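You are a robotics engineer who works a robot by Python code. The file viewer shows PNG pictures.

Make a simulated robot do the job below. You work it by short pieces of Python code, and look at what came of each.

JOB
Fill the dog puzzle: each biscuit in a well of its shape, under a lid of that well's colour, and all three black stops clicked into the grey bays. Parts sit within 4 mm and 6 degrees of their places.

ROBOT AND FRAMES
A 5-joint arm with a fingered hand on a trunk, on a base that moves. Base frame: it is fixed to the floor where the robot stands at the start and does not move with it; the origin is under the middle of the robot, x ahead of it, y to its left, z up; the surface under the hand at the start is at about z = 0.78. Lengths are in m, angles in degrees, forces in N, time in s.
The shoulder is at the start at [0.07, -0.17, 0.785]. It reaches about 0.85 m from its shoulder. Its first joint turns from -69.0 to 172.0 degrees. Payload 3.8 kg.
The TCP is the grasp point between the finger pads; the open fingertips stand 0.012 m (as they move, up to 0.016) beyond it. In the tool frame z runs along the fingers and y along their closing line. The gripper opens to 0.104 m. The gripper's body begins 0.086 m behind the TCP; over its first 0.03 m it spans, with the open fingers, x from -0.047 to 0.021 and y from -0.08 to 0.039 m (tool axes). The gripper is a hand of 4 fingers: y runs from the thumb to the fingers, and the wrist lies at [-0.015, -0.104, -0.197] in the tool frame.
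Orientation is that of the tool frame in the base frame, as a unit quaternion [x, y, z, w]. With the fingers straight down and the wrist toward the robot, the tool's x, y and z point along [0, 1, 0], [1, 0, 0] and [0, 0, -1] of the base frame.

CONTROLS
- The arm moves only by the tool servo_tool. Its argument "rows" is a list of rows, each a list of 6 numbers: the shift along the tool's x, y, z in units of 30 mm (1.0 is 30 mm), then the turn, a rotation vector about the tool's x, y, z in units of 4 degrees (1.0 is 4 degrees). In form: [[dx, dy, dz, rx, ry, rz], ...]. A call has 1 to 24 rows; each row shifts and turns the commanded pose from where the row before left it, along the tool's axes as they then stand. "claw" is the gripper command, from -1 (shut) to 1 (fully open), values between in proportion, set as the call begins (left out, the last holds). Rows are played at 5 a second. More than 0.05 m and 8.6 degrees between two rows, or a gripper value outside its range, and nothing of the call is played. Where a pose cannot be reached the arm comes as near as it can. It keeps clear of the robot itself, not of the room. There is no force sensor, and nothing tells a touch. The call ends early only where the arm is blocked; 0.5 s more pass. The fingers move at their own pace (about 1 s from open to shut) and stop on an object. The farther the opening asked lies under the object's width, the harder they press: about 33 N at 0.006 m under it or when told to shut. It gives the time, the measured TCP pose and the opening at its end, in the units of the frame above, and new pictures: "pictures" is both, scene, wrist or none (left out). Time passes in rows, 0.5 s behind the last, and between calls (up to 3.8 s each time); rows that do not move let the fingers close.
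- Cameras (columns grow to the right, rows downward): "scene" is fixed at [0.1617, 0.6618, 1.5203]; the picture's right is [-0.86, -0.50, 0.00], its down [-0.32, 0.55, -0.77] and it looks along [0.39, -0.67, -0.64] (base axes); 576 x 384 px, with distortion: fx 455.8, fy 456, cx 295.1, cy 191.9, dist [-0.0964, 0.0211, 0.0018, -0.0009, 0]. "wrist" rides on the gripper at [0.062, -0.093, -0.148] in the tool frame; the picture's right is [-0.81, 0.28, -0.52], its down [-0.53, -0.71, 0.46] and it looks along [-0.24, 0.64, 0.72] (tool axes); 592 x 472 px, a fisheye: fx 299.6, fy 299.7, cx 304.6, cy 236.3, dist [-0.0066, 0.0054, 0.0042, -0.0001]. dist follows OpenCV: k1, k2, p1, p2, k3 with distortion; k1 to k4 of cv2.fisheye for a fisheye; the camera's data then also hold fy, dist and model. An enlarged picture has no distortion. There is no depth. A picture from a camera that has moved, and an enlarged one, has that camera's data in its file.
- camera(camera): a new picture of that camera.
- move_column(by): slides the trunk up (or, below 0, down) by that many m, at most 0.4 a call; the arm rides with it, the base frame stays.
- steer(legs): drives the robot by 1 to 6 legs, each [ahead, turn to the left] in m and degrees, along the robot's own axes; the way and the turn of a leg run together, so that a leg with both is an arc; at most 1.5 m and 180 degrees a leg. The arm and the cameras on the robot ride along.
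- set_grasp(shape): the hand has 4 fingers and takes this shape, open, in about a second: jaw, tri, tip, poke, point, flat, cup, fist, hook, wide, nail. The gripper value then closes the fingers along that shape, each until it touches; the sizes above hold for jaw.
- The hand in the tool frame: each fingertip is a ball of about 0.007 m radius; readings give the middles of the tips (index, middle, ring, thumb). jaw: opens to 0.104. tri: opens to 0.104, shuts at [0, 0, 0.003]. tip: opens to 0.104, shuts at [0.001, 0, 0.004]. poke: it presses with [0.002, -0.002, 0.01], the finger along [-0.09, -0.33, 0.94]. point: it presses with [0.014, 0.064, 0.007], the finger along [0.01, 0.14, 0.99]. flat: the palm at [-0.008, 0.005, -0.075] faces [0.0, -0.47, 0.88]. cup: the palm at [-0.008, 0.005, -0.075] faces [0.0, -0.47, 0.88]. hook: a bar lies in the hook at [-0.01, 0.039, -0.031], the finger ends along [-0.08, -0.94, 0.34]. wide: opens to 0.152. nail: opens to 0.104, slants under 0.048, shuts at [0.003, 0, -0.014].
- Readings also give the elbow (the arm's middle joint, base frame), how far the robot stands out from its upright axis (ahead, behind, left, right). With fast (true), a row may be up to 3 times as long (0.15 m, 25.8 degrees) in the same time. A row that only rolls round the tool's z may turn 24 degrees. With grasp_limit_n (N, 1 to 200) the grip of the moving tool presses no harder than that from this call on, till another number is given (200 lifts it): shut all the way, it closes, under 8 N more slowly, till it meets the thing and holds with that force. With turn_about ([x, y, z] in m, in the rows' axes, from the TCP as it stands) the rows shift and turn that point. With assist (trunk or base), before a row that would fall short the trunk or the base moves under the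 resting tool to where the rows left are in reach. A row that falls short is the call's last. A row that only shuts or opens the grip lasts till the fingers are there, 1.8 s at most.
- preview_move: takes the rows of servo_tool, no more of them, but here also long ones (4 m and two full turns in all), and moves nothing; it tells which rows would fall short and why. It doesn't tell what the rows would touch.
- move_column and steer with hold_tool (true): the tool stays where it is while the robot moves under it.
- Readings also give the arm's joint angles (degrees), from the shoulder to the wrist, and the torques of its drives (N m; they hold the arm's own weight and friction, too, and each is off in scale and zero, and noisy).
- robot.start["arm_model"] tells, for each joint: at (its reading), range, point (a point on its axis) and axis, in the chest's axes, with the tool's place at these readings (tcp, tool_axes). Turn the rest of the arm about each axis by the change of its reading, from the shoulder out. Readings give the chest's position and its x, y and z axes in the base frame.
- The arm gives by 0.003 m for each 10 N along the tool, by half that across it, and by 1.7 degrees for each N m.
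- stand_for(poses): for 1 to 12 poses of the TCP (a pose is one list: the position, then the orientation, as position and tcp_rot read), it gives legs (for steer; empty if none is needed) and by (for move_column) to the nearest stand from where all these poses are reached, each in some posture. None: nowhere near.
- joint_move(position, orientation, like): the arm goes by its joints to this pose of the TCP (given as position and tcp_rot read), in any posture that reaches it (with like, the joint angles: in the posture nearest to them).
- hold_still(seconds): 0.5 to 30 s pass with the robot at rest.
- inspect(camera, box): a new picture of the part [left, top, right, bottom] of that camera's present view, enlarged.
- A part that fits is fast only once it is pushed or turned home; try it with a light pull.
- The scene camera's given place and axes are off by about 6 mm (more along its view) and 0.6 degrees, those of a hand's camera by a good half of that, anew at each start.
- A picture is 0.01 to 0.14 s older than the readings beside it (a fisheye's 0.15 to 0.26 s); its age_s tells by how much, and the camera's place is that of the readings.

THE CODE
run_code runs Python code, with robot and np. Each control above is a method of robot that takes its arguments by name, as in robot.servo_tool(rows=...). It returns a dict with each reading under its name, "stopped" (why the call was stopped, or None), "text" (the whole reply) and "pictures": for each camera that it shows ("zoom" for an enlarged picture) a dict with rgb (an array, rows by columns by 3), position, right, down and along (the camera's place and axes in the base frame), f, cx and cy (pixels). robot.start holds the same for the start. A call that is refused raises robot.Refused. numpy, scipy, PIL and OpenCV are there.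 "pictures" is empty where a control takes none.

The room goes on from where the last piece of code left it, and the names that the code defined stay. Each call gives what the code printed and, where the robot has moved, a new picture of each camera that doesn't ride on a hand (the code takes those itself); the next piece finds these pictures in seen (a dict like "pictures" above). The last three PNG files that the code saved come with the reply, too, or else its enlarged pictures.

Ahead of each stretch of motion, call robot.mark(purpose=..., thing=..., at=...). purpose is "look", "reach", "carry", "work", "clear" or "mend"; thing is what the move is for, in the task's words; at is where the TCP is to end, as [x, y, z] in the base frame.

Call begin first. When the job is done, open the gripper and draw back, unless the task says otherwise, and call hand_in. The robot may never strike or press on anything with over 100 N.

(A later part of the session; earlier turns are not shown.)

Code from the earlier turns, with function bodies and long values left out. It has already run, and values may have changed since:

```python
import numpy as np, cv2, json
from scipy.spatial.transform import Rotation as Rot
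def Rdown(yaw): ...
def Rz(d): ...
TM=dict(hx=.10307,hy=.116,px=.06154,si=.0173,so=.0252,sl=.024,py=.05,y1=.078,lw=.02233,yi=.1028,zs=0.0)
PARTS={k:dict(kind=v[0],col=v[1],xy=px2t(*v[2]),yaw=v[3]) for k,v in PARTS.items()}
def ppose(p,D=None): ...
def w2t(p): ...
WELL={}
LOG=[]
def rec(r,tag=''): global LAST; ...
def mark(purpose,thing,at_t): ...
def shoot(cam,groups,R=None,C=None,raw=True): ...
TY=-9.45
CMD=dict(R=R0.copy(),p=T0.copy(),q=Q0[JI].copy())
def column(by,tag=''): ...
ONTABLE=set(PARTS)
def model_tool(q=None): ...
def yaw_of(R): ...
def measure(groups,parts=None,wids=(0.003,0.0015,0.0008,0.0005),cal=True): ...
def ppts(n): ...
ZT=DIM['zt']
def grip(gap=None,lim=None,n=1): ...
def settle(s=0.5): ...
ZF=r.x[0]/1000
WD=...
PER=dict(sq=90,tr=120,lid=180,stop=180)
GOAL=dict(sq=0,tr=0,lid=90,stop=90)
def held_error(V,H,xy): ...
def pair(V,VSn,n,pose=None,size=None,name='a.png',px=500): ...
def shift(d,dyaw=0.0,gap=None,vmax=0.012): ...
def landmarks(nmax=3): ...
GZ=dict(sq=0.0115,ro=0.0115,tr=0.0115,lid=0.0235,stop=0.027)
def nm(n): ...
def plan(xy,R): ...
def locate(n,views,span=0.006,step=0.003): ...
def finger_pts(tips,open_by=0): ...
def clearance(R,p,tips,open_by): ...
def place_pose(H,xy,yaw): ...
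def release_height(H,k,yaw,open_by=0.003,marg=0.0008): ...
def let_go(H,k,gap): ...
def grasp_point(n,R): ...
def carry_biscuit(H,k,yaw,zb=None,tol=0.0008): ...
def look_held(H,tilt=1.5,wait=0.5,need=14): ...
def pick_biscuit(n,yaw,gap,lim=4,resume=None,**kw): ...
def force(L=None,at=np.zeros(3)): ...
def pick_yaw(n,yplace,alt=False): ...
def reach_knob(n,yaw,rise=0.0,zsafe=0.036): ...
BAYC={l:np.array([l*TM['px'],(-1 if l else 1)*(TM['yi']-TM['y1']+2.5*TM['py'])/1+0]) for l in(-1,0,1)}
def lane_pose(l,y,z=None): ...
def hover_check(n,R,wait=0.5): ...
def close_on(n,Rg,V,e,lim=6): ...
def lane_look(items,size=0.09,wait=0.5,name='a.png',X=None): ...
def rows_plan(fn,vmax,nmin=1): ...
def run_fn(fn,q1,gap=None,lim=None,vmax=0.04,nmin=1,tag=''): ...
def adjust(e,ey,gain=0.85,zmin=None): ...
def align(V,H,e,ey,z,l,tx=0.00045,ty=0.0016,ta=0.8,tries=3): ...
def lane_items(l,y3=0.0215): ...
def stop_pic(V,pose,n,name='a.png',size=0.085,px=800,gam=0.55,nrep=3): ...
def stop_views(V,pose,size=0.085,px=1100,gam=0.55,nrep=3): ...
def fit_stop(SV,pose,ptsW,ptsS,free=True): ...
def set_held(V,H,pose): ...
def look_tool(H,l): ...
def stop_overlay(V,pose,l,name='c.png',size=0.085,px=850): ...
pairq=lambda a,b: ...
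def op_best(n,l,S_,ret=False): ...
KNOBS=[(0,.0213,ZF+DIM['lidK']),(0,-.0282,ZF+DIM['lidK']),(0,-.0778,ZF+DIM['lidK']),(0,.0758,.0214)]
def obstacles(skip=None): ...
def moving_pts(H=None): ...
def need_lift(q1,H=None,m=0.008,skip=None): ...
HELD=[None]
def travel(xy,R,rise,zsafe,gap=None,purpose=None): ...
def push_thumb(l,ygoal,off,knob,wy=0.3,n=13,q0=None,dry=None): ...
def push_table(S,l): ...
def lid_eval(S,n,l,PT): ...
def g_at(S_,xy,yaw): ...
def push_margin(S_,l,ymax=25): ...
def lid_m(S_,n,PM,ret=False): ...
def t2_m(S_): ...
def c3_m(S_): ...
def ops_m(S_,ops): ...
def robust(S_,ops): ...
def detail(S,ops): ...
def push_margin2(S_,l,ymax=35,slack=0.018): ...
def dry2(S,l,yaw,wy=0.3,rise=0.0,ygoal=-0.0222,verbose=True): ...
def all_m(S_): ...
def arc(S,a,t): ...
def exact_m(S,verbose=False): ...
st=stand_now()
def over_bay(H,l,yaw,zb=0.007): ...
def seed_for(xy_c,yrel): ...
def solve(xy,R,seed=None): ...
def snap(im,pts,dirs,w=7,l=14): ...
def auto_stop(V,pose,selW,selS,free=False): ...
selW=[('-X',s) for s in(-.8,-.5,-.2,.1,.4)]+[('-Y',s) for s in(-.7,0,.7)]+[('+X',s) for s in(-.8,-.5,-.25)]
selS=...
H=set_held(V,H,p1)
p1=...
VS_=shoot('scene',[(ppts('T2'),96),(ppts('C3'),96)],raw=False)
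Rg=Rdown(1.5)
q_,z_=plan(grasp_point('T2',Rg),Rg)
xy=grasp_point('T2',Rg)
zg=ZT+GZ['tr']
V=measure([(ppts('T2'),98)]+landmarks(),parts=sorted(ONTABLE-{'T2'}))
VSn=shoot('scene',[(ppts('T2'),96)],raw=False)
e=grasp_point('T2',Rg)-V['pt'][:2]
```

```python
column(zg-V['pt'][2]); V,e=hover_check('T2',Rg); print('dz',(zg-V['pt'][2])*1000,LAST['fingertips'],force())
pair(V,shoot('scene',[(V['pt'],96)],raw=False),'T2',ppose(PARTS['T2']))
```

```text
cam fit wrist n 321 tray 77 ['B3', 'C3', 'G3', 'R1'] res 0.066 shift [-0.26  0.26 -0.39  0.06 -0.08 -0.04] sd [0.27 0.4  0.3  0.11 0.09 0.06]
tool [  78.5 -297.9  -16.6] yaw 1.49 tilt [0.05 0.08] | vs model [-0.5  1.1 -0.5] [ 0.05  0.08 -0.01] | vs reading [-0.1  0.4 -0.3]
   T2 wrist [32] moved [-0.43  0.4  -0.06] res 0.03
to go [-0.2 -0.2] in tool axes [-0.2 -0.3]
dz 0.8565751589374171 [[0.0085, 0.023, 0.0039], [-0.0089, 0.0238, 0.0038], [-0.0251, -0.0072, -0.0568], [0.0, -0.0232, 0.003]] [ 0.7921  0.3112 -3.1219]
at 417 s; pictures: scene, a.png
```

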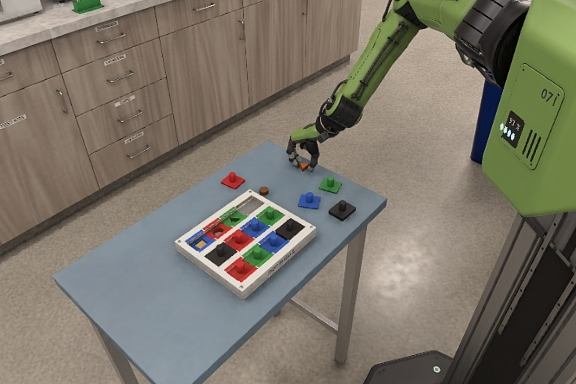

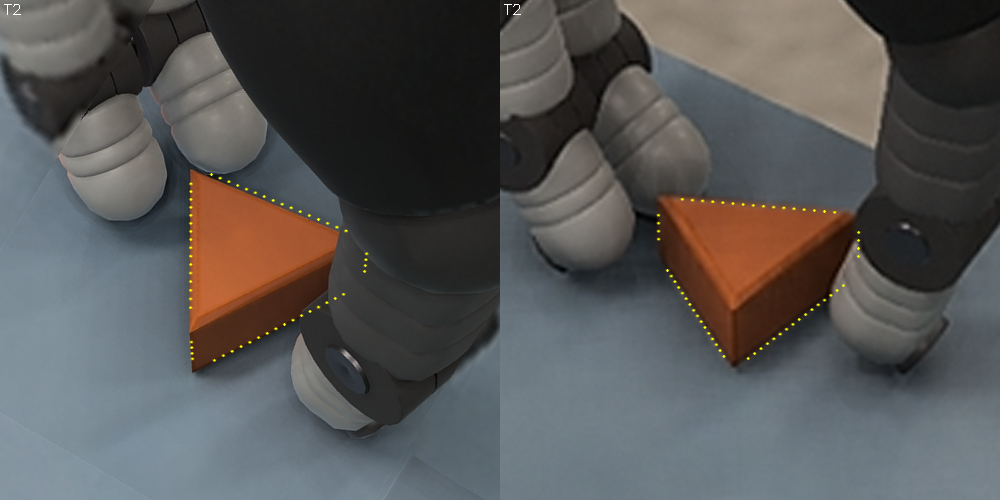

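```python
V,H=pick_biscuit('T2',Rg,0.031,lim=4,resume=(V,e)); HELD[0]=H; PARTS['T2']['held']=True
R_,p_=place_pose(H,WELL[(1,3)]['c'],121); q_,z_=plan(p_[:2],R_); print('place yaw',yaw_of(R_),'q',np.round(q_),'z',z_,'p',p_,'need',need_lift(q_,H),'release',release_height(H,(1,3),121)); print(WD,WELL[(1,3)])
```

```text
grip: t 418.6 gap 0.0103 tips [[0.0091, 0.016, 0.0041], [-0.0098, 0.006, 0.0048], [-0.0251, -0.0072, -0.0568], [-0.0002, -0.0162, 0.0029]] None
cam fit wrist n 326 tray 78 ['B3', 'C3', 'G3', 'R1'] res 0.067 shift [-0.31  0.3  -0.42  0.07 -0.1  -0.04] sd [0.27 0.4  0.3  0.11 0.09 0.06]
tool [  78.5 -297.8  -16.6] yaw 1.49 tilt [0.05 0.06] | vs model [-0.5  1.1 -0.5] [ 0.05  0.07 -0.01] | vs reading [-0.1  0.4 -0.3]
gap 0.0102 [[0.0085, 0.014, 0.0039], [-0.0092, 0.0077, 0.0038], [-0.0009, -0.0141, 0.0018]]
held T2 n [33, 31] good 50 res 0.103 t [ 2.04  1.68 10.47] change [ 2.3   1.15 -0.37  0.18 -0.1   2.52] sd [0.26 0.27 0.32 0.93 0.91 0.85]
place yaw 123.95380801998596 q [-49. 124.  85.  48.  66.] z 0.204410873369656 p [ 0.0617 -0.0227  0.0105] need -0.00021218867882902455 release 0.0010147198604665304
{'sq': np.float64(0.01137475948783257), 'ro': np.float64(0.012797927747360351), 'tr': np.float64(0.009139144504533375), 'trX': np.float64(-0.002964248603577678), 'sqX': np.float64(4.779572397272272e-05), 'roX': np.float64(-3.1917019043277183e-06), 'zr': np.float64(-0.011488259264505144), 'zb': np.float64(-0.024386131221595782)} {'xy': array([ 0.0621, -0.0224]), 'col': 'g', 'sh': 'tr', 'c': array([ 0.0591, -0.0224])}
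at 419 s; pictures: scene, a.png
```

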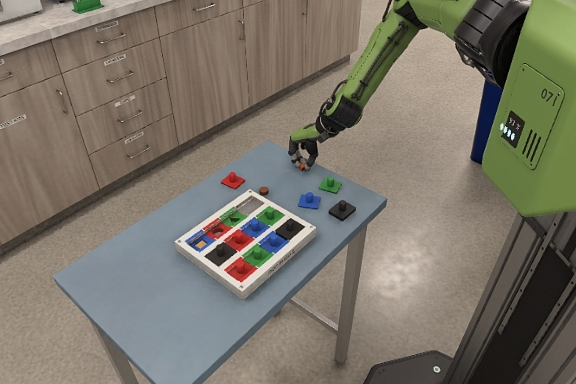

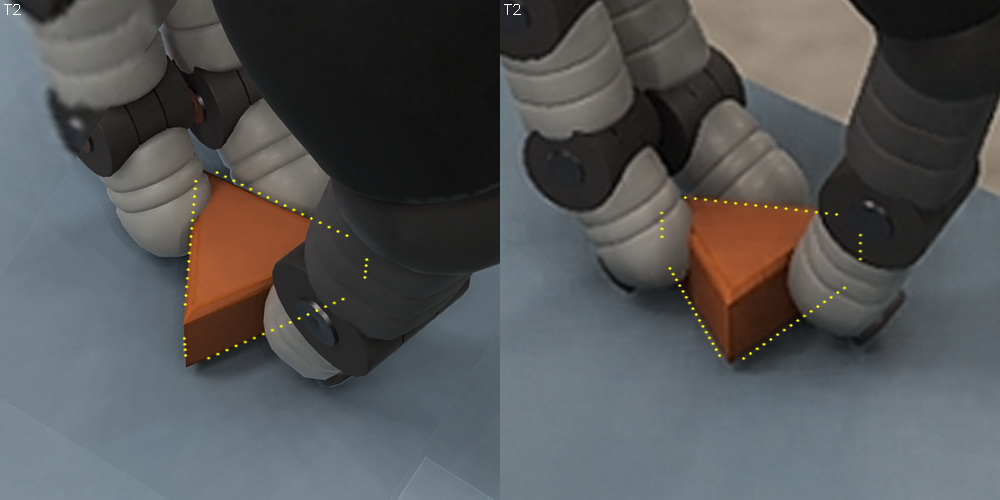

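```python
for i,L in enumerate(LOG):
    if L['tag']=='grip' and i>0:
        p=w2t(L['position']); Rr=Rz(TY).T@Rot.from_quat(L['tcp_rot']).as_matrix()
        if abs(p[0])<.1 and abs(p[1])<.11 and L['t']<200: print(L['t'],np.round(p*1000,1),'yaw %.0f'%yaw_of(Rr),LOG[i-1]['finger_gap'],L['finger_gap'],np.round(np.array(LOG[i-1]['fingertips'])[[0,1,3]]*1000,1).tolist())
for k,w in WELL.items(): print(k,w['sh'],np.round(w['c']*1000,1),end='; ')
```

```text
34.4 [-63.4  28.3   1. ] yaw 90 0.0179 0.0287 [[0.7, 15.0, 4.8], [-8.6, -2.3, -58.1], [0.8, -16.6, 3.0]]
70.1 [-63.9 -21.9   1.9] yaw 82 0.0165 0.0279 [[8.9, 15.4, 3.9], [-8.6, 17.2, 4.0], [-1.0, -16.4, 3.3]]
88.5 [ -5.6 -28.2  12.8] yaw 112 0.0099 0.0259 [[9.6, 7.5, 4.4], [-8.4, 14.5, 4.7], [0.4, -15.0, 3.1]]
112.0 [-66.1  79.9  13.8] yaw 116 0.008 0.0296 [[9.1, 8.2, 5.0], [-7.4, 11.3, 4.0], [-0.1, -16.2, 3.2]]
127.3 [61.5 78.1  8.3] yaw 92 0.0178 0.023 [[6.9, 14.7, 3.7], [-8.7, 14.2, 3.6], [0.8, -18.8, 3.0]]
144.7 [ 0.3 22.9  2.2] yaw 89 0.018 0.0306 [[8.5, 15.1, 4.0], [-8.8, 15.3, 3.5], [0.0, -17.5, 3.2]]
163.7 [ -2.8 -79.2  11.8] yaw 95 0.0171 0.0271 [[8.8, 13.3, 4.3], [-8.7, 15.2, 4.2], [-1.2, -18.4, 3.3]]
(1, 1) sq [62.1 78.6]; (1, 2) ro [62.1 28.1]; (1, 3) tr [ 59.1 -22.4]; (0, 1) ro [  0.  -78.6]; (0, 2) tr [ -3.  -28.1]; (0, 3) sq [ 0.  22.4]; (-1, 1) tr [-65.1  78.6]; (-1, 2) sq [-62.1  28.1]; (-1, 3) ro [-62.1 -22.4];
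at 419 s; pictures: none, as the robot has not moved
```

```python
V,H,e,ey=carry_biscuit(H,(1,3),123,zb=0.0012,tol=0.0015); HELD[0]=H; print(np.round(CMD['q'],1),LAST['fingertips'],force())
```

```text
yaw 124.0 release at 1.2
cam fit wrist n 724 tray 564 ['B3', 'C3', 'G3', 'K3', 'R1'] res 0.055 shift [ 1.73 -1.49  0.1   0.06  0.03 -0.23] sd [0.46 0.33 0.2  0.05 0.07 0.02]
tool [ 62.6 -23.4 224.2] yaw 123.96 tilt [ 0.1  -0.08] | vs model [ 0.7 -0.6 -0.3] [ 0.1  -0.07  0.01] | vs reading [ 2.1 -1.3  0.2]
held T2 n [31] good 25 res 0.033 t [ 2.46  1.23 10.55] change [ 0.42 -0.45  0.08 -0.14  0.32 -2.27] sd [0.29 0.46 0.49 1.34 1.4  0.87]
part [ 59.88 -23.72 213.65] to go [-0.82  1.28] yaw -2.27 tilt [ 0.1 -0. ]
cam fit wrist n 402 tray 414 ['B3', 'C3'] res 0.046 shift [ 0.31 -0.68 -0.94  0.09  0.07  0.02] sd [0.24 0.18 0.19 0.06 0.08 0.03]
tool [ 61.5 -21.8  11.8] yaw 121.85 tilt [0.29 0.52] | vs model [ 0.3 -0.1 -0.2] [0.13 0.01 0.16] | vs reading [ 0.1 -0.5 -0.8]
held T2 n [33, 11] good 35 res 0.038 t [ 2.77  1.51 10.42] change [ 0.31  0.28 -0.13  0.22  0.65  0.25] sd [0.19 0.31 0.28 1.29 1.27 0.75]
part [ 58.3  -21.96   1.44] to go [ 0.76 -0.48] yaw 0.07 tilt [1.1 0.3]
clearance 2.1 gap 0.0096
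[-48.1 122.8  85.4  46.8  68.2] [[0.0087, 0.0144, 0.0032], [-0.0092, 0.0077, 0.0038], [-0.0251, -0.0066, -0.0619], [-0.0005, -0.013, 0.0027]] [-0.243   1.6662 -1.7668]
at 428 s; pictures: scene, a.png
```

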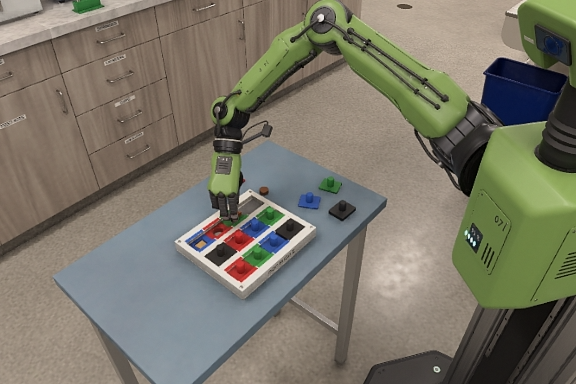

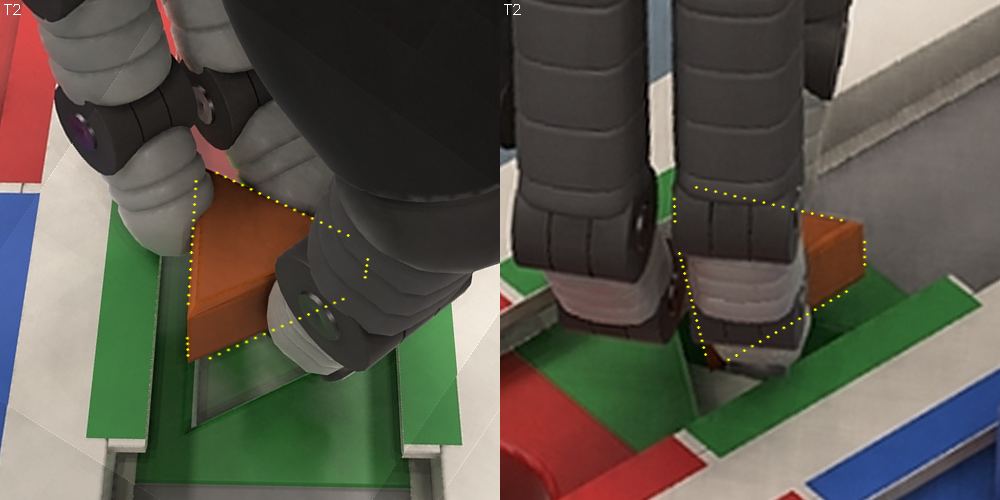

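```python
Rm,pm=model_tool(); d=np.array([0.0010,-0.0008]); q_,z_=solve(pm[:2]+d,Rm,seed=CMD['q']); print('natural dz',(z_-pm[2])*1000)
shift(np.r_[d,-0.0011]); V,H=look_held(H); HELD[0]=H; e,ey,z=held_error(V,H,WELL[(1,3)]['c']); print('clearance %.1f'%(1000*clearance(V['Rt'],V['pt'],LAST['fingertips'],0.003)),'in tool',V['Rt'][:2,:2].T@e*1000,force())
```

```text
natural dz -0.12787068958930448
cam fit wrist n 391 tray 415 ['B3', 'C3'] res 0.039 shift [ 0.2   0.   -1.06  0.14  0.13 -0.02] sd [0.23 0.18 0.19 0.06 0.07 0.03]
tool [ 62.7 -22.9  10.9] yaw 121.81 tilt [0.28 0.42] | vs model [ 0.5 -0.4 -0. ] [0.17 0.06 0.12] | vs reading [-0.1  0.4 -0.8]
held T2 n [33, 11] good 34 res 0.055 t [ 2.88  1.59 10.39] change [ 0.11  0.08 -0.03  0.19  0.78 -0.21] sd [0.21 0.36 0.28 1.31 1.32 0.91]
part [ 59.34 -23.03   0.55] to go [-0.27  0.6 ] yaw -0.10 tilt [1.6 0.9]
clearance 1.3 in tool [-0.082   0.6519] [-0.0271  0.8788 -1.0735]
at 429 s; pictures: scene, a.png
```

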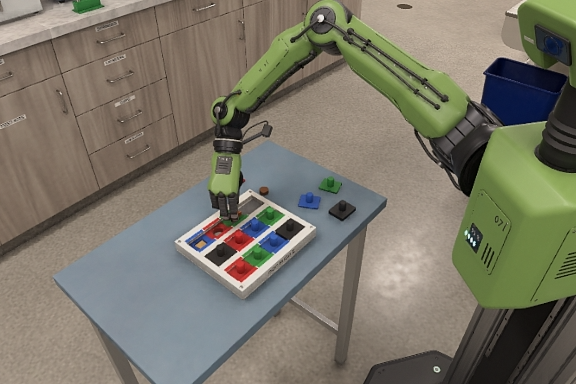

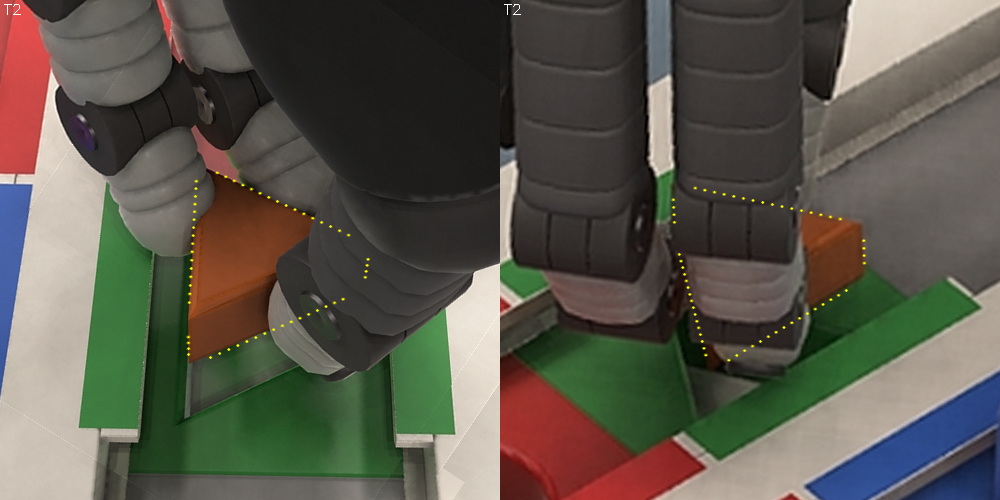

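```python
let_go(H,(1,3),0.029); HELD[0]=None; print(force())
```

```text
grip: t 430.1 gap 0.0287 tips [[0.0091, 0.0213, 0.0044], [-0.009, 0.0222, 0.0044], [-0.0248, -0.0075, -0.0559], [0.0, -0.0221, 0.0025]] None
[-0.1593 -0.2356 -1.1308]
at 431 s; pictures: scene, b.png
```

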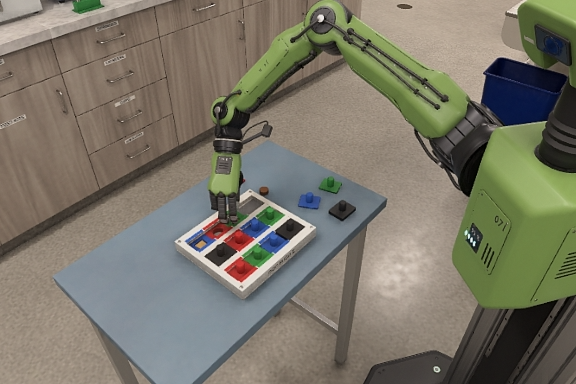

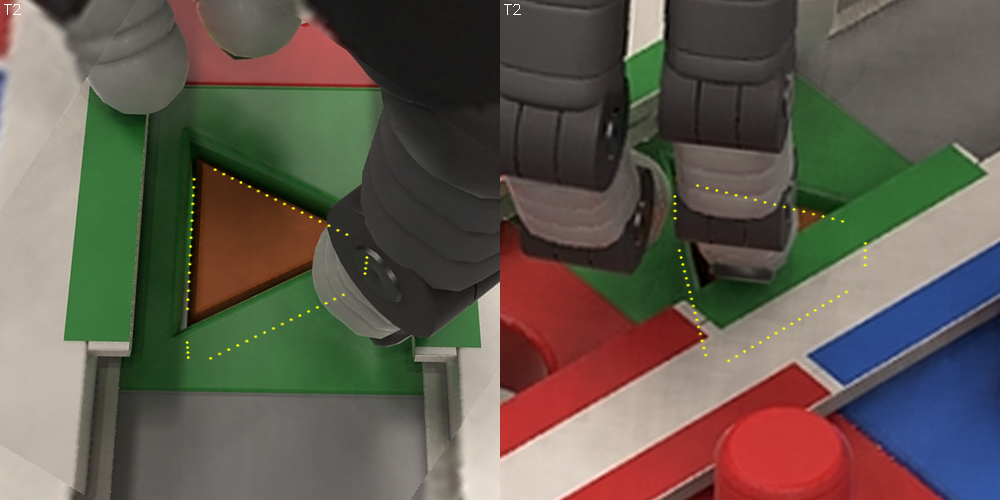

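```python
PARTS['T2']['lane']=1
Rg=Rdown(30); xy=grasp_point('C3',Rg); zg=ZT+GZ['ro']; q_,z_=plan(xy,Rg); print(np.round(q_),z_,need_lift(q_))
travel(xy,Rg,0.02,0.022,0.031,('reach',nm('C3'),np.r_[xy,zg]))
settle(); V=measure([(ppts('C3'),98)]+landmarks(),parts=sorted(ONTABLE-{'C3'})); VSn=shoot('scene',[(ppts('C3'),96)],raw=False)
locate('C3',[V,VSn],span=0.0); e=grasp_point('C3',Rg)-V['pt'][:2]; print(e*1000); pair(V,VSn,'C3',ppose(PARTS['C3']))
P_,Rr_=finger_pts(LAST['fingertips']); W_=P_@Rg.T+np.r_[xy,zg]; print('gap to the tray',(np.hypot(np.maximum(W_[:,0]-TM['hx'],0),np.maximum(-W_[:,1]-TM['hy'],0))-Rr_).min())
```

```text
[-57.  97. 104. -28. 116.] -0.14381861696467835 0.1558832516906156
grip: t 431.0 gap 0.0297 tips [[0.0097, 0.0221, 0.0048], [-0.0085, 0.023, 0.0033], [-0.0248, -0.0075, -0.0559], [-0.0003, -0.0231, 0.003]] None
cam fit wrist n 512 tray 478 ['B3'] res 0.050 shift [ 0.08 -0.6  -0.2   0.08 -0.04 -0.03] sd [0.21 0.17 0.19 0.05 0.06 0.02]
tool [  90.2 -153.6   21.8] yaw 29.82 tilt [0.03 0.11] | vs model [-0.1  1.1 -0.4] [ 0.03  0.11 -0.18] | vs reading [ 0.2 -0.4 -0.1]
located C3 (69, array([ 0.0908, -0.1537]), np.float64(-0.00014579121353200793))
[-0.1276 -0.8434]
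gap to the tray 0.005255451343502287
at 436 s; pictures: scene, a.png
```

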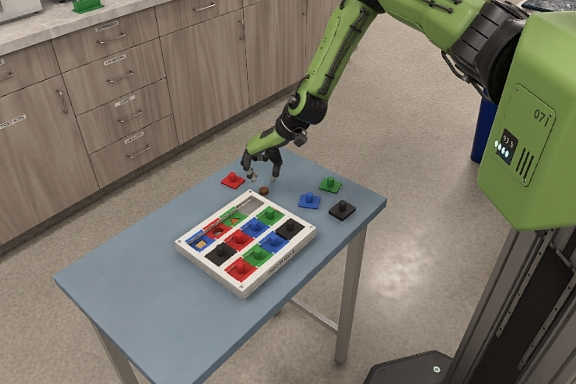

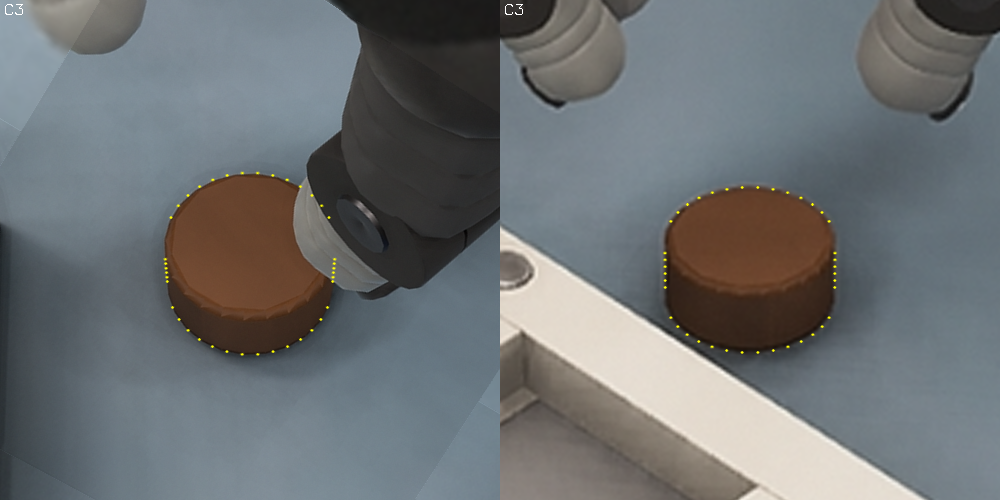

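```python
column(zg+0.0006-V['pt'][2]); V,e=hover_check('C3',Rg); print('dz',(zg-V['pt'][2])*1000,LAST['fingertips'],force())
pair(V,shoot('scene',[(V['pt'],96)],raw=False),'C3',ppose(PARTS['C3']))
```

```text
cam fit wrist n 451 tray 465 ['B3'] res 0.052 shift [-0.16  1.31  0.24  0.03 -0.02  0.03] sd [0.17 0.15 0.19 0.06 0.06 0.03]
tool [  90.1 -153.9  -15.7] yaw 29.88 tilt [-0.02  0.14] | vs model [-0.1  0.7 -0.7] [-0.03  0.14 -0.12] | vs reading [-0.1  1.4  0.3]
   C3 wrist [20] moved [-0.05 -0.   -0.  ] res 0.03
to go [-0.1 -0.5] in tool axes [-0.3 -0.3]
dz -0.22404547657266932 [[0.0097, 0.0221, 0.0048], [-0.0085, 0.023, 0.0033], [-0.0248, -0.0075, -0.0559], [-0.0003, -0.0231, 0.003]] [ 0.3347  0.1998 -1.5814]
at 438 s; pictures: scene, a.png
```

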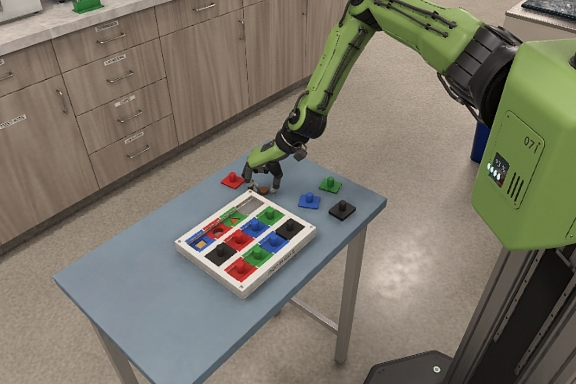

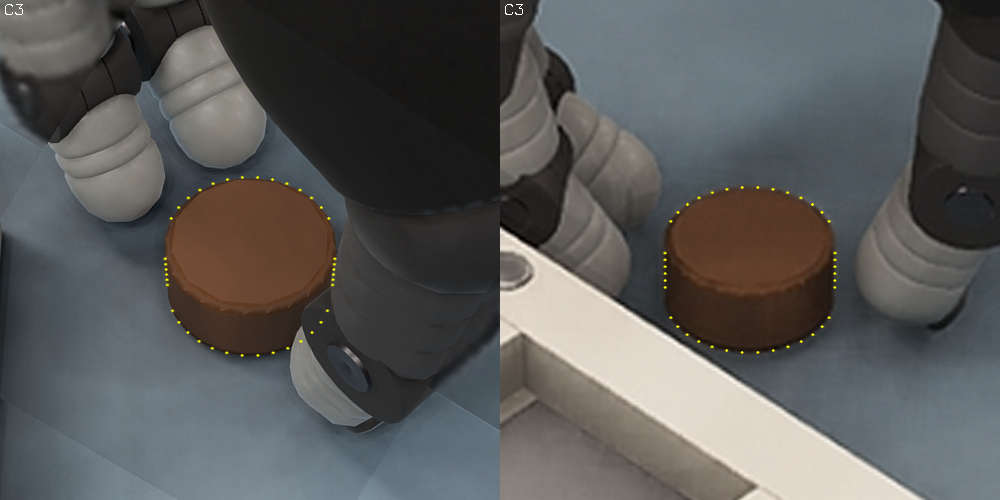

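```python
V,H=pick_biscuit('C3',Rg,0.031,lim=3,resume=(V,e)); HELD[0]=H
for y in (80,82,84,86,88,90,92):
    R_,p_=place_pose(H,WELL[(1,2)]['c'],y); zb=release_height(H,(1,2),y); print(y,'release %.1f'%(zb*1000),'clear at -9.8: %.1f'%(1000*clearance(R_,p_+[0,0,-.0098],LAST['fingertips'],0.003)))
q_,z_=plan(p_[:2],R_); print(np.round(q_),z_,need_lift(q_,H))
```

```text
grip: t 439.1 gap 0.0189 tips [[0.0089, 0.016, 0.0042], [-0.0075, 0.0163, 0.0038], [-0.0253, -0.0069, -0.0578], [-0.0002, -0.0172, 0.0026]] None
cam fit wrist n 455 tray 465 ['B3'] res 0.050 shift [-0.56  1.7   0.17 -0.01 -0.12 -0.14] sd [0.17 0.14 0.19 0.05 0.05 0.03]
tool [  90.  -154.   -15.7] yaw 29.87 tilt [-0.01  0.14] | vs model [-0.3  0.6 -0.7] [-0.02  0.15 -0.13] | vs reading [-0.3  1.4  0.4]
gap 0.0186 [[0.008, 0.0162, 0.0042], [-0.0075, 0.0163, 0.0038], [-0.0006, -0.0187, 0.0029]]
held C3 n [22, 28] good 49 res 0.048 t [-0.68  0.98 11.68] change [-0.48  0.1  -0.07  0.25  0.12 -0.  ] sd [0.18 0.21 0.24 0.94 0.87 6.  ]
80 release -8.5 clear at -9.8: 0.6
82 release -10.0 clear at -9.8: 1.2
84 release -10.0 clear at -9.8: 1.8
86 release -10.0 clear at -9.8: 2.5
88 release -10.0 clear at -9.8: 2.2
90 release -10.0 clear at -9.8: 1.6
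92 release -10.0 clear at -9.8: 1.0
[-43. 124.  98.  19.  95.] 0.14733167628700708 0.02691248993498684
at 440 s; pictures: scene, a.png
```

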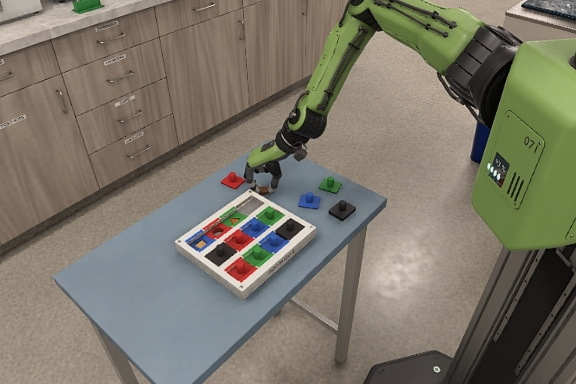

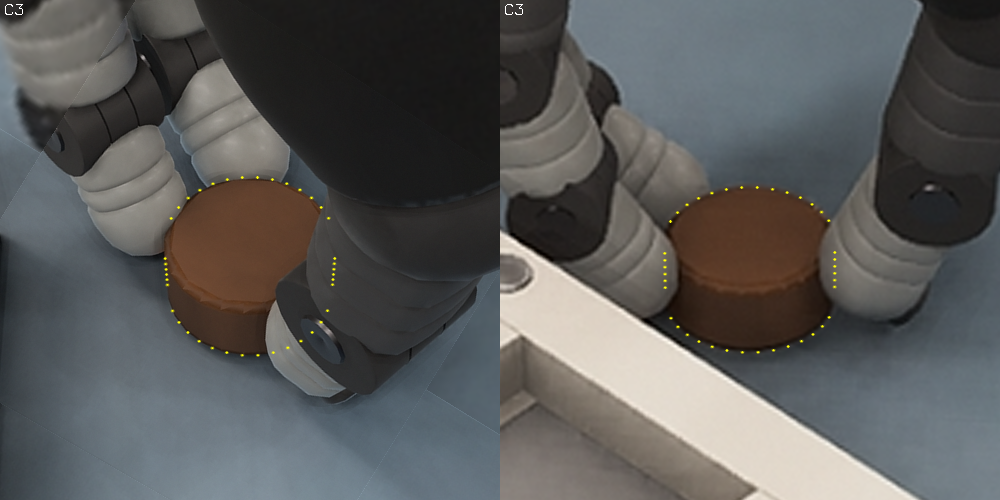

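```python
R_,p_=place_pose(H,WELL[(1,2)]['c'],87); mark('carry',nm('C3'),p_+[0,0,ZF])
travel(p_[:2],R_,0.036,0.028); V,H=look_held(H); HELD[0]=H; e,ey,z=held_error(V,H,WELL[(1,2)]['c'])
print('clear',clearance(V['Rt'],V['pt']+[0,0,-0.008-z],LAST['fingertips'],0.0),LAST['fingertips'])
```

```text
cam fit wrist n 617 tray 606 ['B3'] res 0.034 shift [-1.62 -0.4  -0.21 -0.03 -0.12  0.12] sd [0.4  0.36 0.11 0.06 0.07 0.02]
tool [ 61.   27.  174.1] yaw 87.07 tilt [-0.03 -0.12] | vs model [-0.6 -0.  -0.1] [-0.03 -0.11  0.07] | vs reading [-1.5 -0.3 -0.1]
held C3 n [26] good 24 res 0.061 t [-0.22  0.8  11.79] change [ 0.46 -0.18  0.11  0.4   0.08 -0.  ] sd [0.23 0.38 0.47 1.4  1.35 3.  ]
part [ 61.25  27.76 162.29] to go [0.81 0.3 ] yaw 0.00 tilt [0.  0.6]
clear 0.0020895100092615257 [[0.008, 0.0162, 0.0042], [-0.009, 0.0153, 0.0039], [-0.0249, -0.0055, -0.0608], [0.0008, -0.0177, 0.0026]]
at 443 s; pictures: scene, a.png
```

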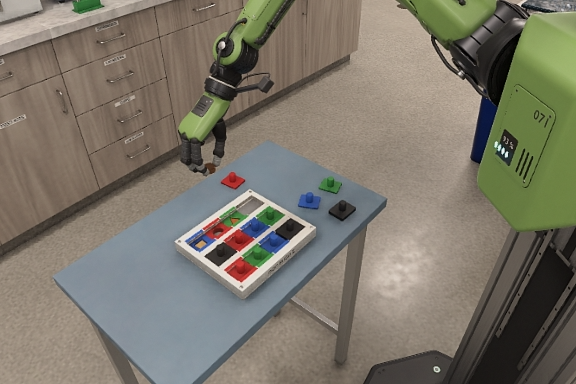

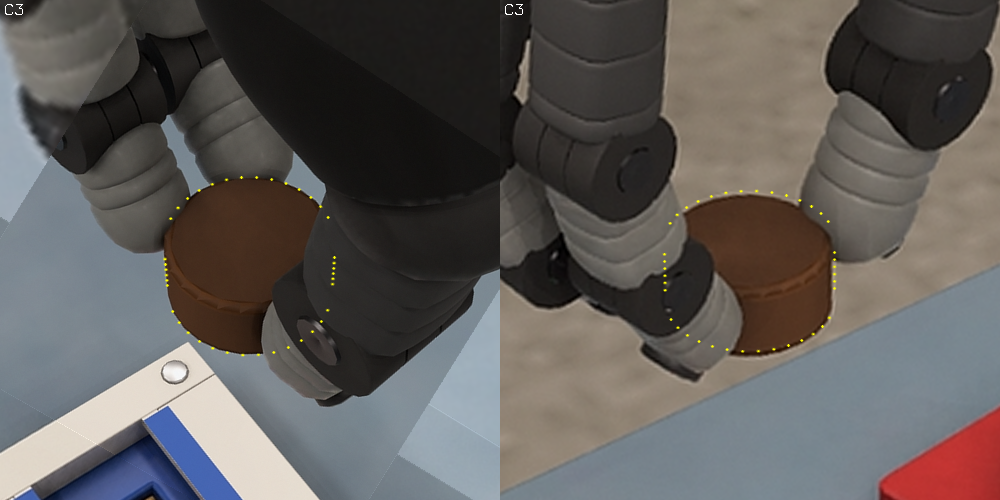

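```python
column(-0.008-z); V,H=look_held(H); HELD[0]=H; e,ey,z=held_error(V,H,WELL[(1,2)]['c'])
print('clear',clearance(V['Rt'],V['pt'],LAST['fingertips'],0.003),LAST['fingertips'],force())
```

```text
cam fit wrist n 445 tray 449 [] res 0.048 shift [ 1.31 -0.31 -0.51  0.11 -0.08  0.11] sd [0.25 0.2  0.14 0.07 0.08 0.03]
tool [61.3 27.5  4.2] yaw 87.06 tilt [ 0.11 -0.08] | vs model [-0.2  0.5  0.3] [ 0.11 -0.08  0.06] | vs reading [ 1.3  0.1 -0.2]
held C3 n [22, 23] good 32 res 0.119 t [-0.89  0.72 12.04] change [-0.67 -0.08  0.24  0.36  0.01 -0.  ] sd [0.2  0.27 0.33 1.36 1.35 3.  ]
part [62.2  28.23 -7.87] to go [-0.14 -0.16] yaw 0.00 tilt [0.1 0.8]
clear 0.0015113254119528702 [[0.009, 0.0158, 0.0053], [-0.009, 0.0153, 0.0039], [-0.0249, -0.0055, -0.0608], [-0.0018, -0.0176, 0.0034]] [ 0.1755 -0.4928 -0.1343]
at 446 s; pictures: scene, a.png
```

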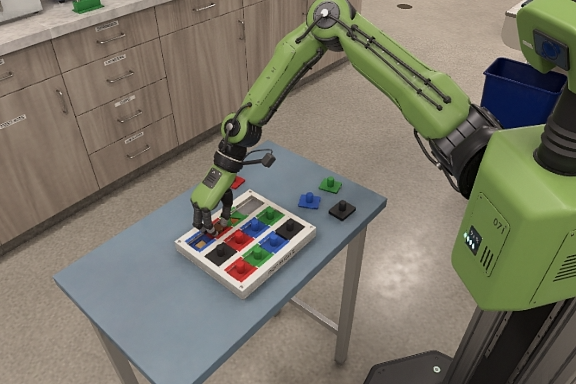

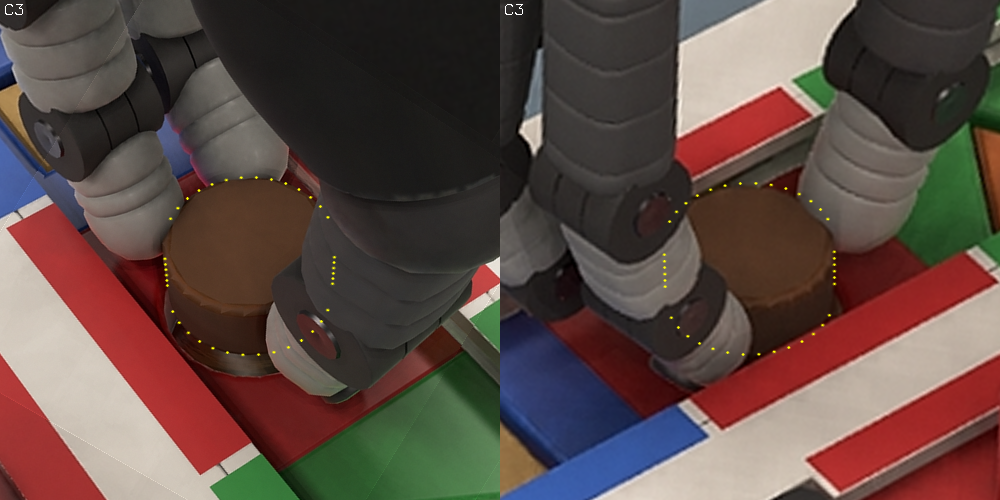

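```python
column(-0.0028); V,H=look_held(H); HELD[0]=H; e,ey,z=held_error(V,H,WELL[(1,2)]['c']); print(LAST['fingertips'],force())
if np.linalg.norm(e)<0.0008: let_go(H,(1,2),0.029); HELD[0]=None; print(force())
```

```text
cam fit wrist n 445 tray 447 [] res 0.050 shift [-0.84 -0.68  1.01  0.04 -0.1   0.01] sd [0.23 0.19 0.14 0.07 0.08 0.03]
tool [61.4 27.1  1.2] yaw 86.95 tilt [-0.07 -0.22] | vs model [-0.1  0.1  0.1] [-0.07 -0.21 -0.05] | vs reading [-0.6 -0.6  1.2]
held C3 n [21, 16] good 28 res 0.083 t [-0.41  1.1  12.32] change [ 0.47  0.38  0.29  0.27 -0.02 -0.  ] sd [0.2  0.22 0.27 1.34 1.36 3.  ]
part [ 61.93  28.15 -11.13] to go [ 0.13 -0.09] yaw 0.00 tilt [-0.   1.2]
[[0.009, 0.0158, 0.0053], [-0.009, 0.0153, 0.0039], [-0.0249, -0.0055, -0.0608], [0.0013, -0.0168, 0.0027]] [0.3128 0.5148 0.2006]
grip: t 448.9 gap 0.0311 tips [[0.0092, 0.0225, 0.0037], [-0.0094, 0.0219, 0.0041], [-0.0244, -0.0066, -0.056], [-0.0001, -0.0228, 0.0028]] None
[-0.009   0.1465 -1.2957]
at 449 s; pictures: scene, a.png, b.png
```

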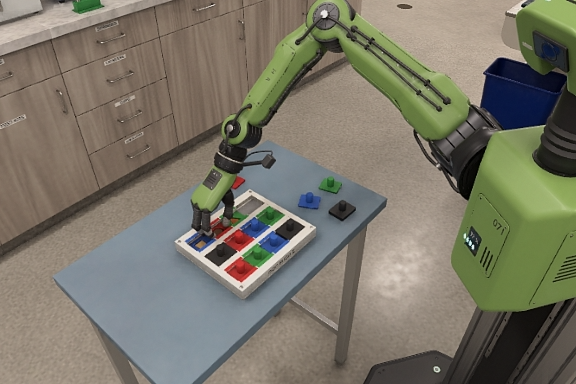

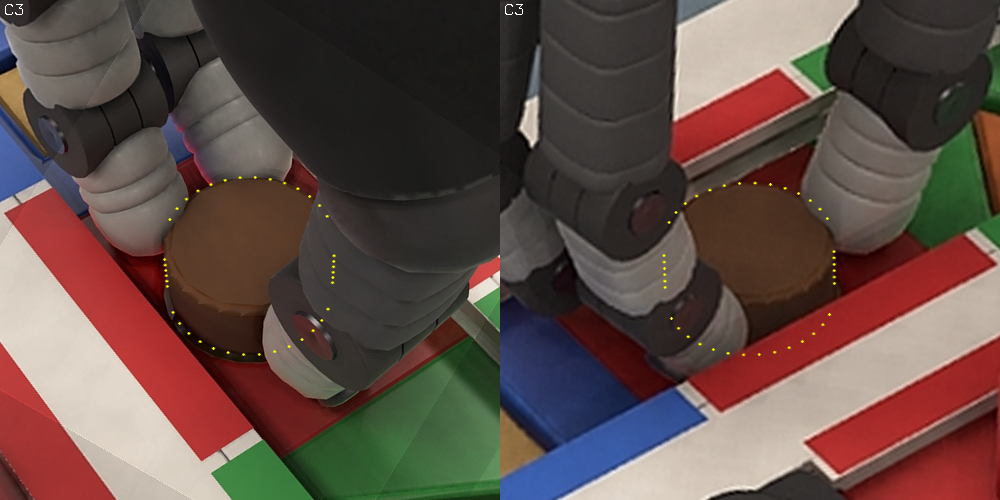

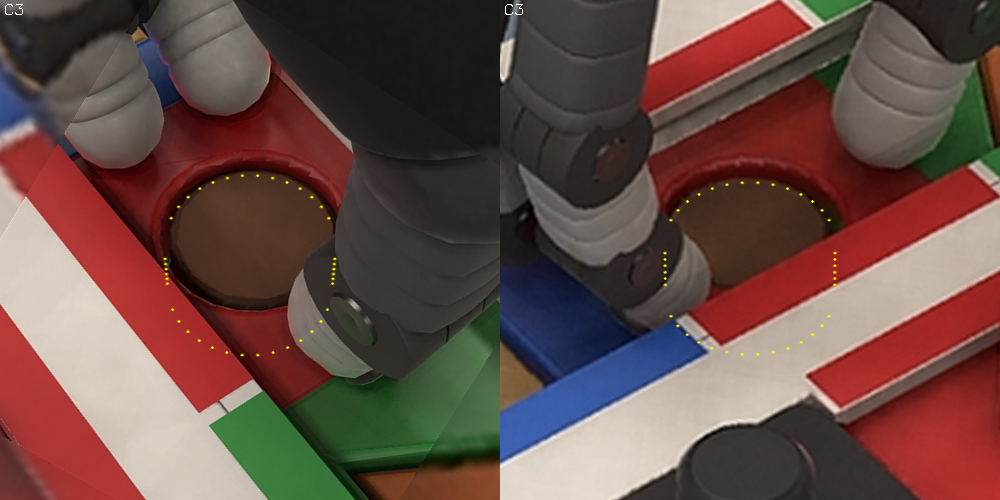

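```python
PARTS['C3']['lane']=1; print(sorted(ONTABLE),[(k,WELL[k]['col']) for k in((1,1),(1,2),(1,3))])
yp=pick_yaw('B3',113); q_,z_=plan(grasp_point('B3',Rdown(yp)),Rdown(yp)); print(yp,np.round(q_),z_,need_lift(q_),LAST['trunk travel left (down, up)'])
Rg,V,e,dz=reach_knob('B3',yp,rise=0.03)
pair(V,shoot('scene',[(V['pt'],96)],raw=False),'B3',ppose(PARTS['B3']))
```

```text
['B3', 'G3', 'K3', 'R1'] [((1, 1), 'b'), ((1, 2), 'r'), ((1, 3), 'g')]
50.43333661525986 [-52.  65. 104. -16.  68.] -0.2314894476615804 0.24426826926159761 [-0.55, 0.39]
grip: t 450.3 gap 0.0256 tips [[0.0092, 0.0187, 0.004], [-0.0082, 0.0186, 0.0043], [-0.0251, -0.0073, -0.0559], [-0.0001, -0.0198, 0.0035]] None
cam fit wrist n 542 tray 570 ['G3', 'K3'] res 0.057 shift [ 0.68 -1.57  0.04  0.08 -0.    0.08] sd [0.17 0.17 0.19 0.04 0.03 0.03]
tool [ -21.1 -199.6   36. ] yaw 50.64 tilt [ 0.19 -0.03] | vs model [-0.1 -0.5 -0.1] [ 0.19 -0.03  0.21] | vs reading [ 0.6 -1.2  0.1]
   B3 wrist [67] moved [ 0.05 -0.49  0.41] res 0.07
to go [-0.   0.3] in tool axes [0.2 0.2]
cam fit wrist n 510 tray 550 ['G3', 'K3'] res 0.061 shift [-0.2  -0.49 -0.82  0.03  0.06  0.1 ] sd [0.14 0.16 0.18 0.03 0.03 0.02]
tool [ -20.4 -199.2   -4.3] yaw 50.67 tilt [0.14 0.03] | vs model [ 0.6 -0.1 -0.4] [0.14 0.03 0.23] | vs reading [-0.4 -0.2 -0.9]
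   B3 wrist [50] moved [ 0.03 -0.28  0.17] res 0.03
to go [-0.7  0. ] in tool axes [ 0.6 -0.4]
dz 0.4 [[0.009, 0.0194, 0.004], [-0.0087, 0.0193, 0.0034], [-0.0251, -0.0073, -0.0559], [-0.0006, -0.0208, 0.003]]
at 458 s; pictures: scene, a.png
```

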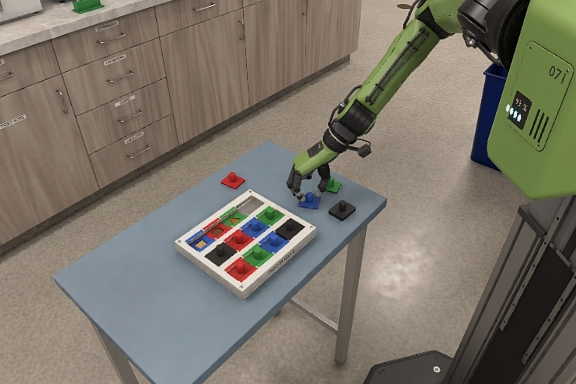

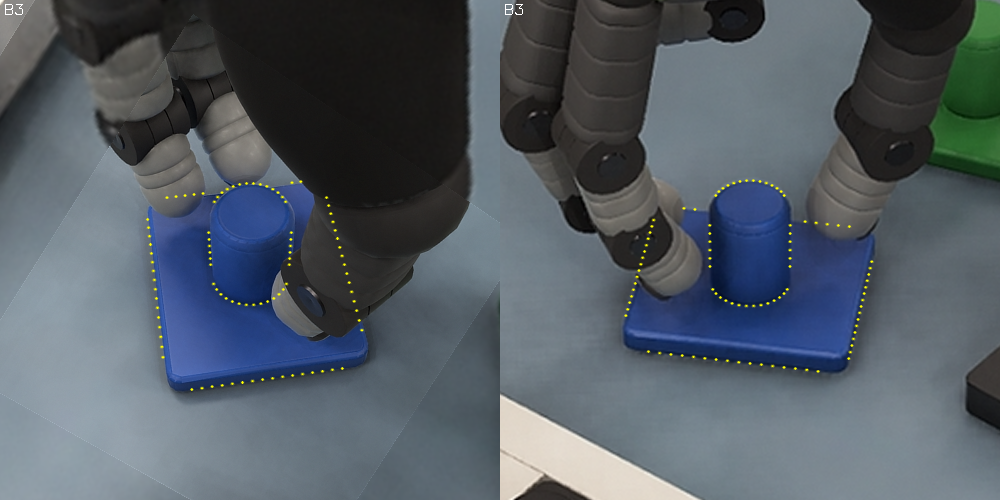

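```python
V,H=close_on('B3',Rg,V,e,lim=6); HELD[0]=H
R_,p_=place_pose(H,BAYC[1],113); q_,z_=plan(p_[:2],R_); print('place yaw',yaw_of(R_),'q',np.round(q_),'z',z_,'p',p_,'need',need_lift(q_,H)); dry2(st,1,yaw_of(R_),rise=0.0)
```

```text
grip: t 460.0 gap 0.0105 tips [[0.0088, 0.0109, 0.0038], [-0.008, 0.0101, 0.0035], [-0.0254, -0.0074, -0.0606], [0.0004, -0.0149, 0.0037]] None
cam fit wrist n 505 tray 551 ['G3', 'K3'] res 0.067 shift [-0.4  -0.44 -0.74  0.03  0.05  0.09] sd [0.14 0.17 0.19 0.04 0.03 0.03]
tool [ -20.6 -199.2   -4.3] yaw 50.65 tilt [0.14 0.02] | vs model [ 0.4 -0.2 -0.4] [0.14 0.03 0.22] | vs reading [-0.6 -0.2 -0.8]
gap 0.0104 [[0.0092, 0.0091, 0.0038], [-0.008, 0.0101, 0.0035], [0.0004, -0.0149, 0.0037]]
held B3 n [48, 57] good 80 res 0.052 t [ 0.67 -0.26 23.39] change [ 0.04 -0.95  0.26 -0.21  0.13  0.21] sd [0.11 0.16 0.2  0.52 0.57 0.36]
place yaw 113.25811133284918 q [-54. 113.  86.  38.  64.] z 0.1585497120408688 p [ 0.0626 -0.0752  0.0234] need 0.0017444572319788645
  l 1 yaw 113 m 12 -> 87.3 tilt [-7.  -3.9] max lean 8.0 q [-54 113  86  38  64] [-54 123 100   6  92] knob [ 0.6 -0.9  1.1]
at 460 s; pictures: scene, a.png
```

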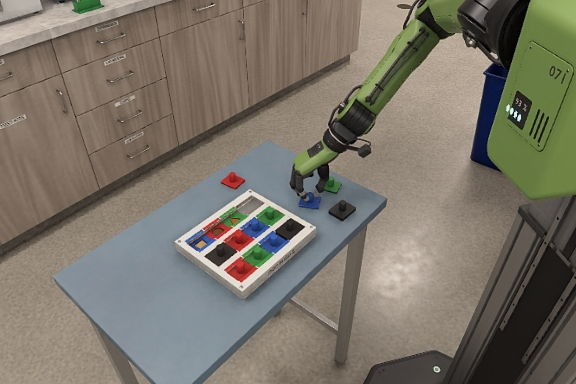

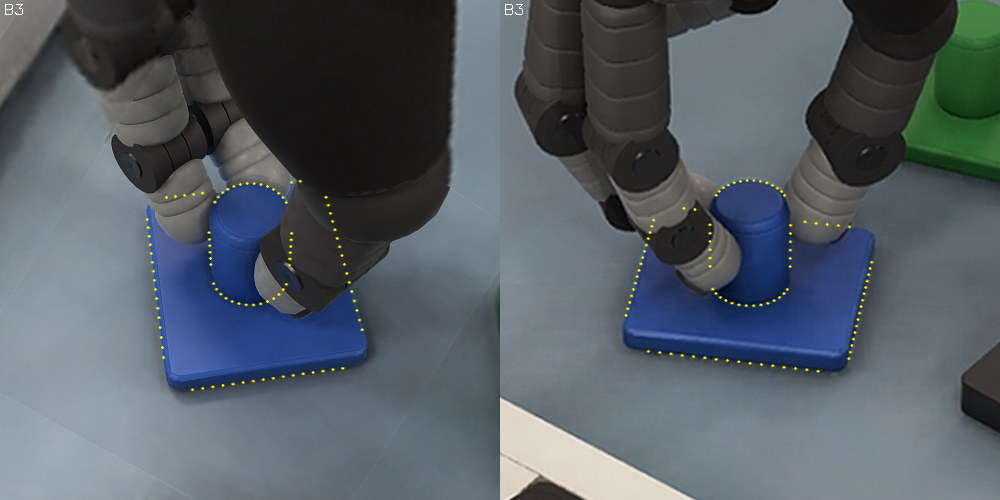

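```python
V,H,e,ey,z=over_bay(H,1,113,zb=0.005)
V,H,e,ey,z=align(V,H,e,ey,z,1,tries=1); HELD[0]=H; print(np.round(CMD['q'],1),LAST['finger_gap'])
```

```text
yaw 113.3
cam fit wrist n 400 tray 389 ['K3', 'R1'] res 0.066 shift [ 1.92 -0.09 -0.51 -0.11  0.02  0.13] sd [0.31 0.19 0.23 0.06 0.09 0.03]
tool [ 63.6 -75.3  28.3] yaw 113.38 tilt [ 0.03 -0.06] | vs model [ 1.  -0.2 -0.3] [ 0.03 -0.06  0.13] | vs reading [ 1.6 -0.3 -0.7]
held B3 n [48, 45] good 91 res 0.024 t [ 0.47 -0.34 23.87] change [-0.2  -0.09  0.48  0.76  1.35  1.4 ] sd [0.09 0.11 0.13 0.46 0.45 0.29]
part [ 63.35 -75.8    4.39] to go [-1.28  0.11] yaw 1.27 tilt [0.9 1.1]
cam fit wrist n 385 tray 384 ['K3', 'R1'] res 0.064 shift [ 0.8   0.07  0.52 -0.12  0.07 -0.03] sd [0.32 0.19 0.23 0.06 0.09 0.03]
tool [ 62.1 -74.3  29.5] yaw 114.38 tilt [ 0.03 -0.  ] | vs model [0.5 0.8 0.1] [ 0.02  0.01 -0.14] | vs reading [ 0.7 -0.2  0.3]
held B3 n [48, 45] good 90 res 0.028 t [ 0.18 -0.09 23.94] change [-0.29  0.25  0.07 -1.18 -0.55 -0.21] sd [0.1  0.11 0.12 0.44 0.45 0.3 ]
part [ 61.96 -74.45   5.53] to go [ 0.1  -1.25] yaw 0.05 tilt [ 1.  -0.2]
[-54.  113.8  86.1  38.8  63.4] 0.0082
at 468 s; pictures: scene, a.png
```

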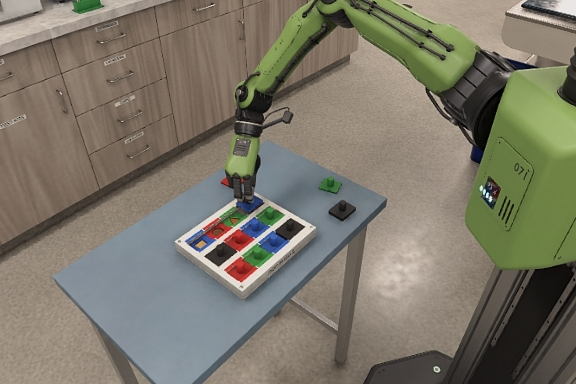

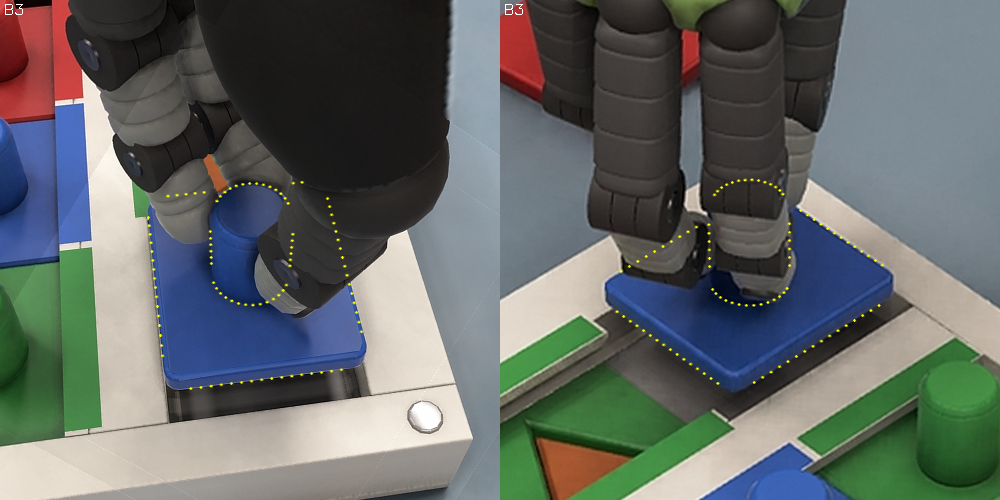

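```python
column(ZF+0.001-z)
V=lane_look([('lid',lane_pose(1,-0.0745))])
Q=push_thumb(1,-0.0235,V['off'],[0.062,-0.0745],wy=0.3)
s_=np.linspace(0,1,len(Q)); QS=rows_plan(lambda u:np.array([np.interp(u,s_,Q[:,j]) for j in range(5)]),0.014); print(None if QS is None else len(QS))
```

```text
cam fit wrist n 389 tray 374 ['K3', 'R1'] res 0.076 shift [ 0.62  0.74  0.4  -0.16  0.14  0.05] sd [0.3  0.16 0.26 0.06 0.09 0.03]
tool [ 62.1 -74.9  14.6] yaw 114.34 tilt [-0.1  -0.08] | vs model [0.5 0.2 0.3] [-0.1  -0.07 -0.18] | vs reading [0.2 0.3 0. ]
force [ 0.   0.2 -0.9] gap 0.0082
push: yaw 114.5 -> 92.0 tilt [-5.5 -4.3] q [-53. 121.  99.  10.  87.] rise 2.5 knob in tool [-0.5 -0.6  4. ]
6
at 469 s; pictures: scene, a.png
```

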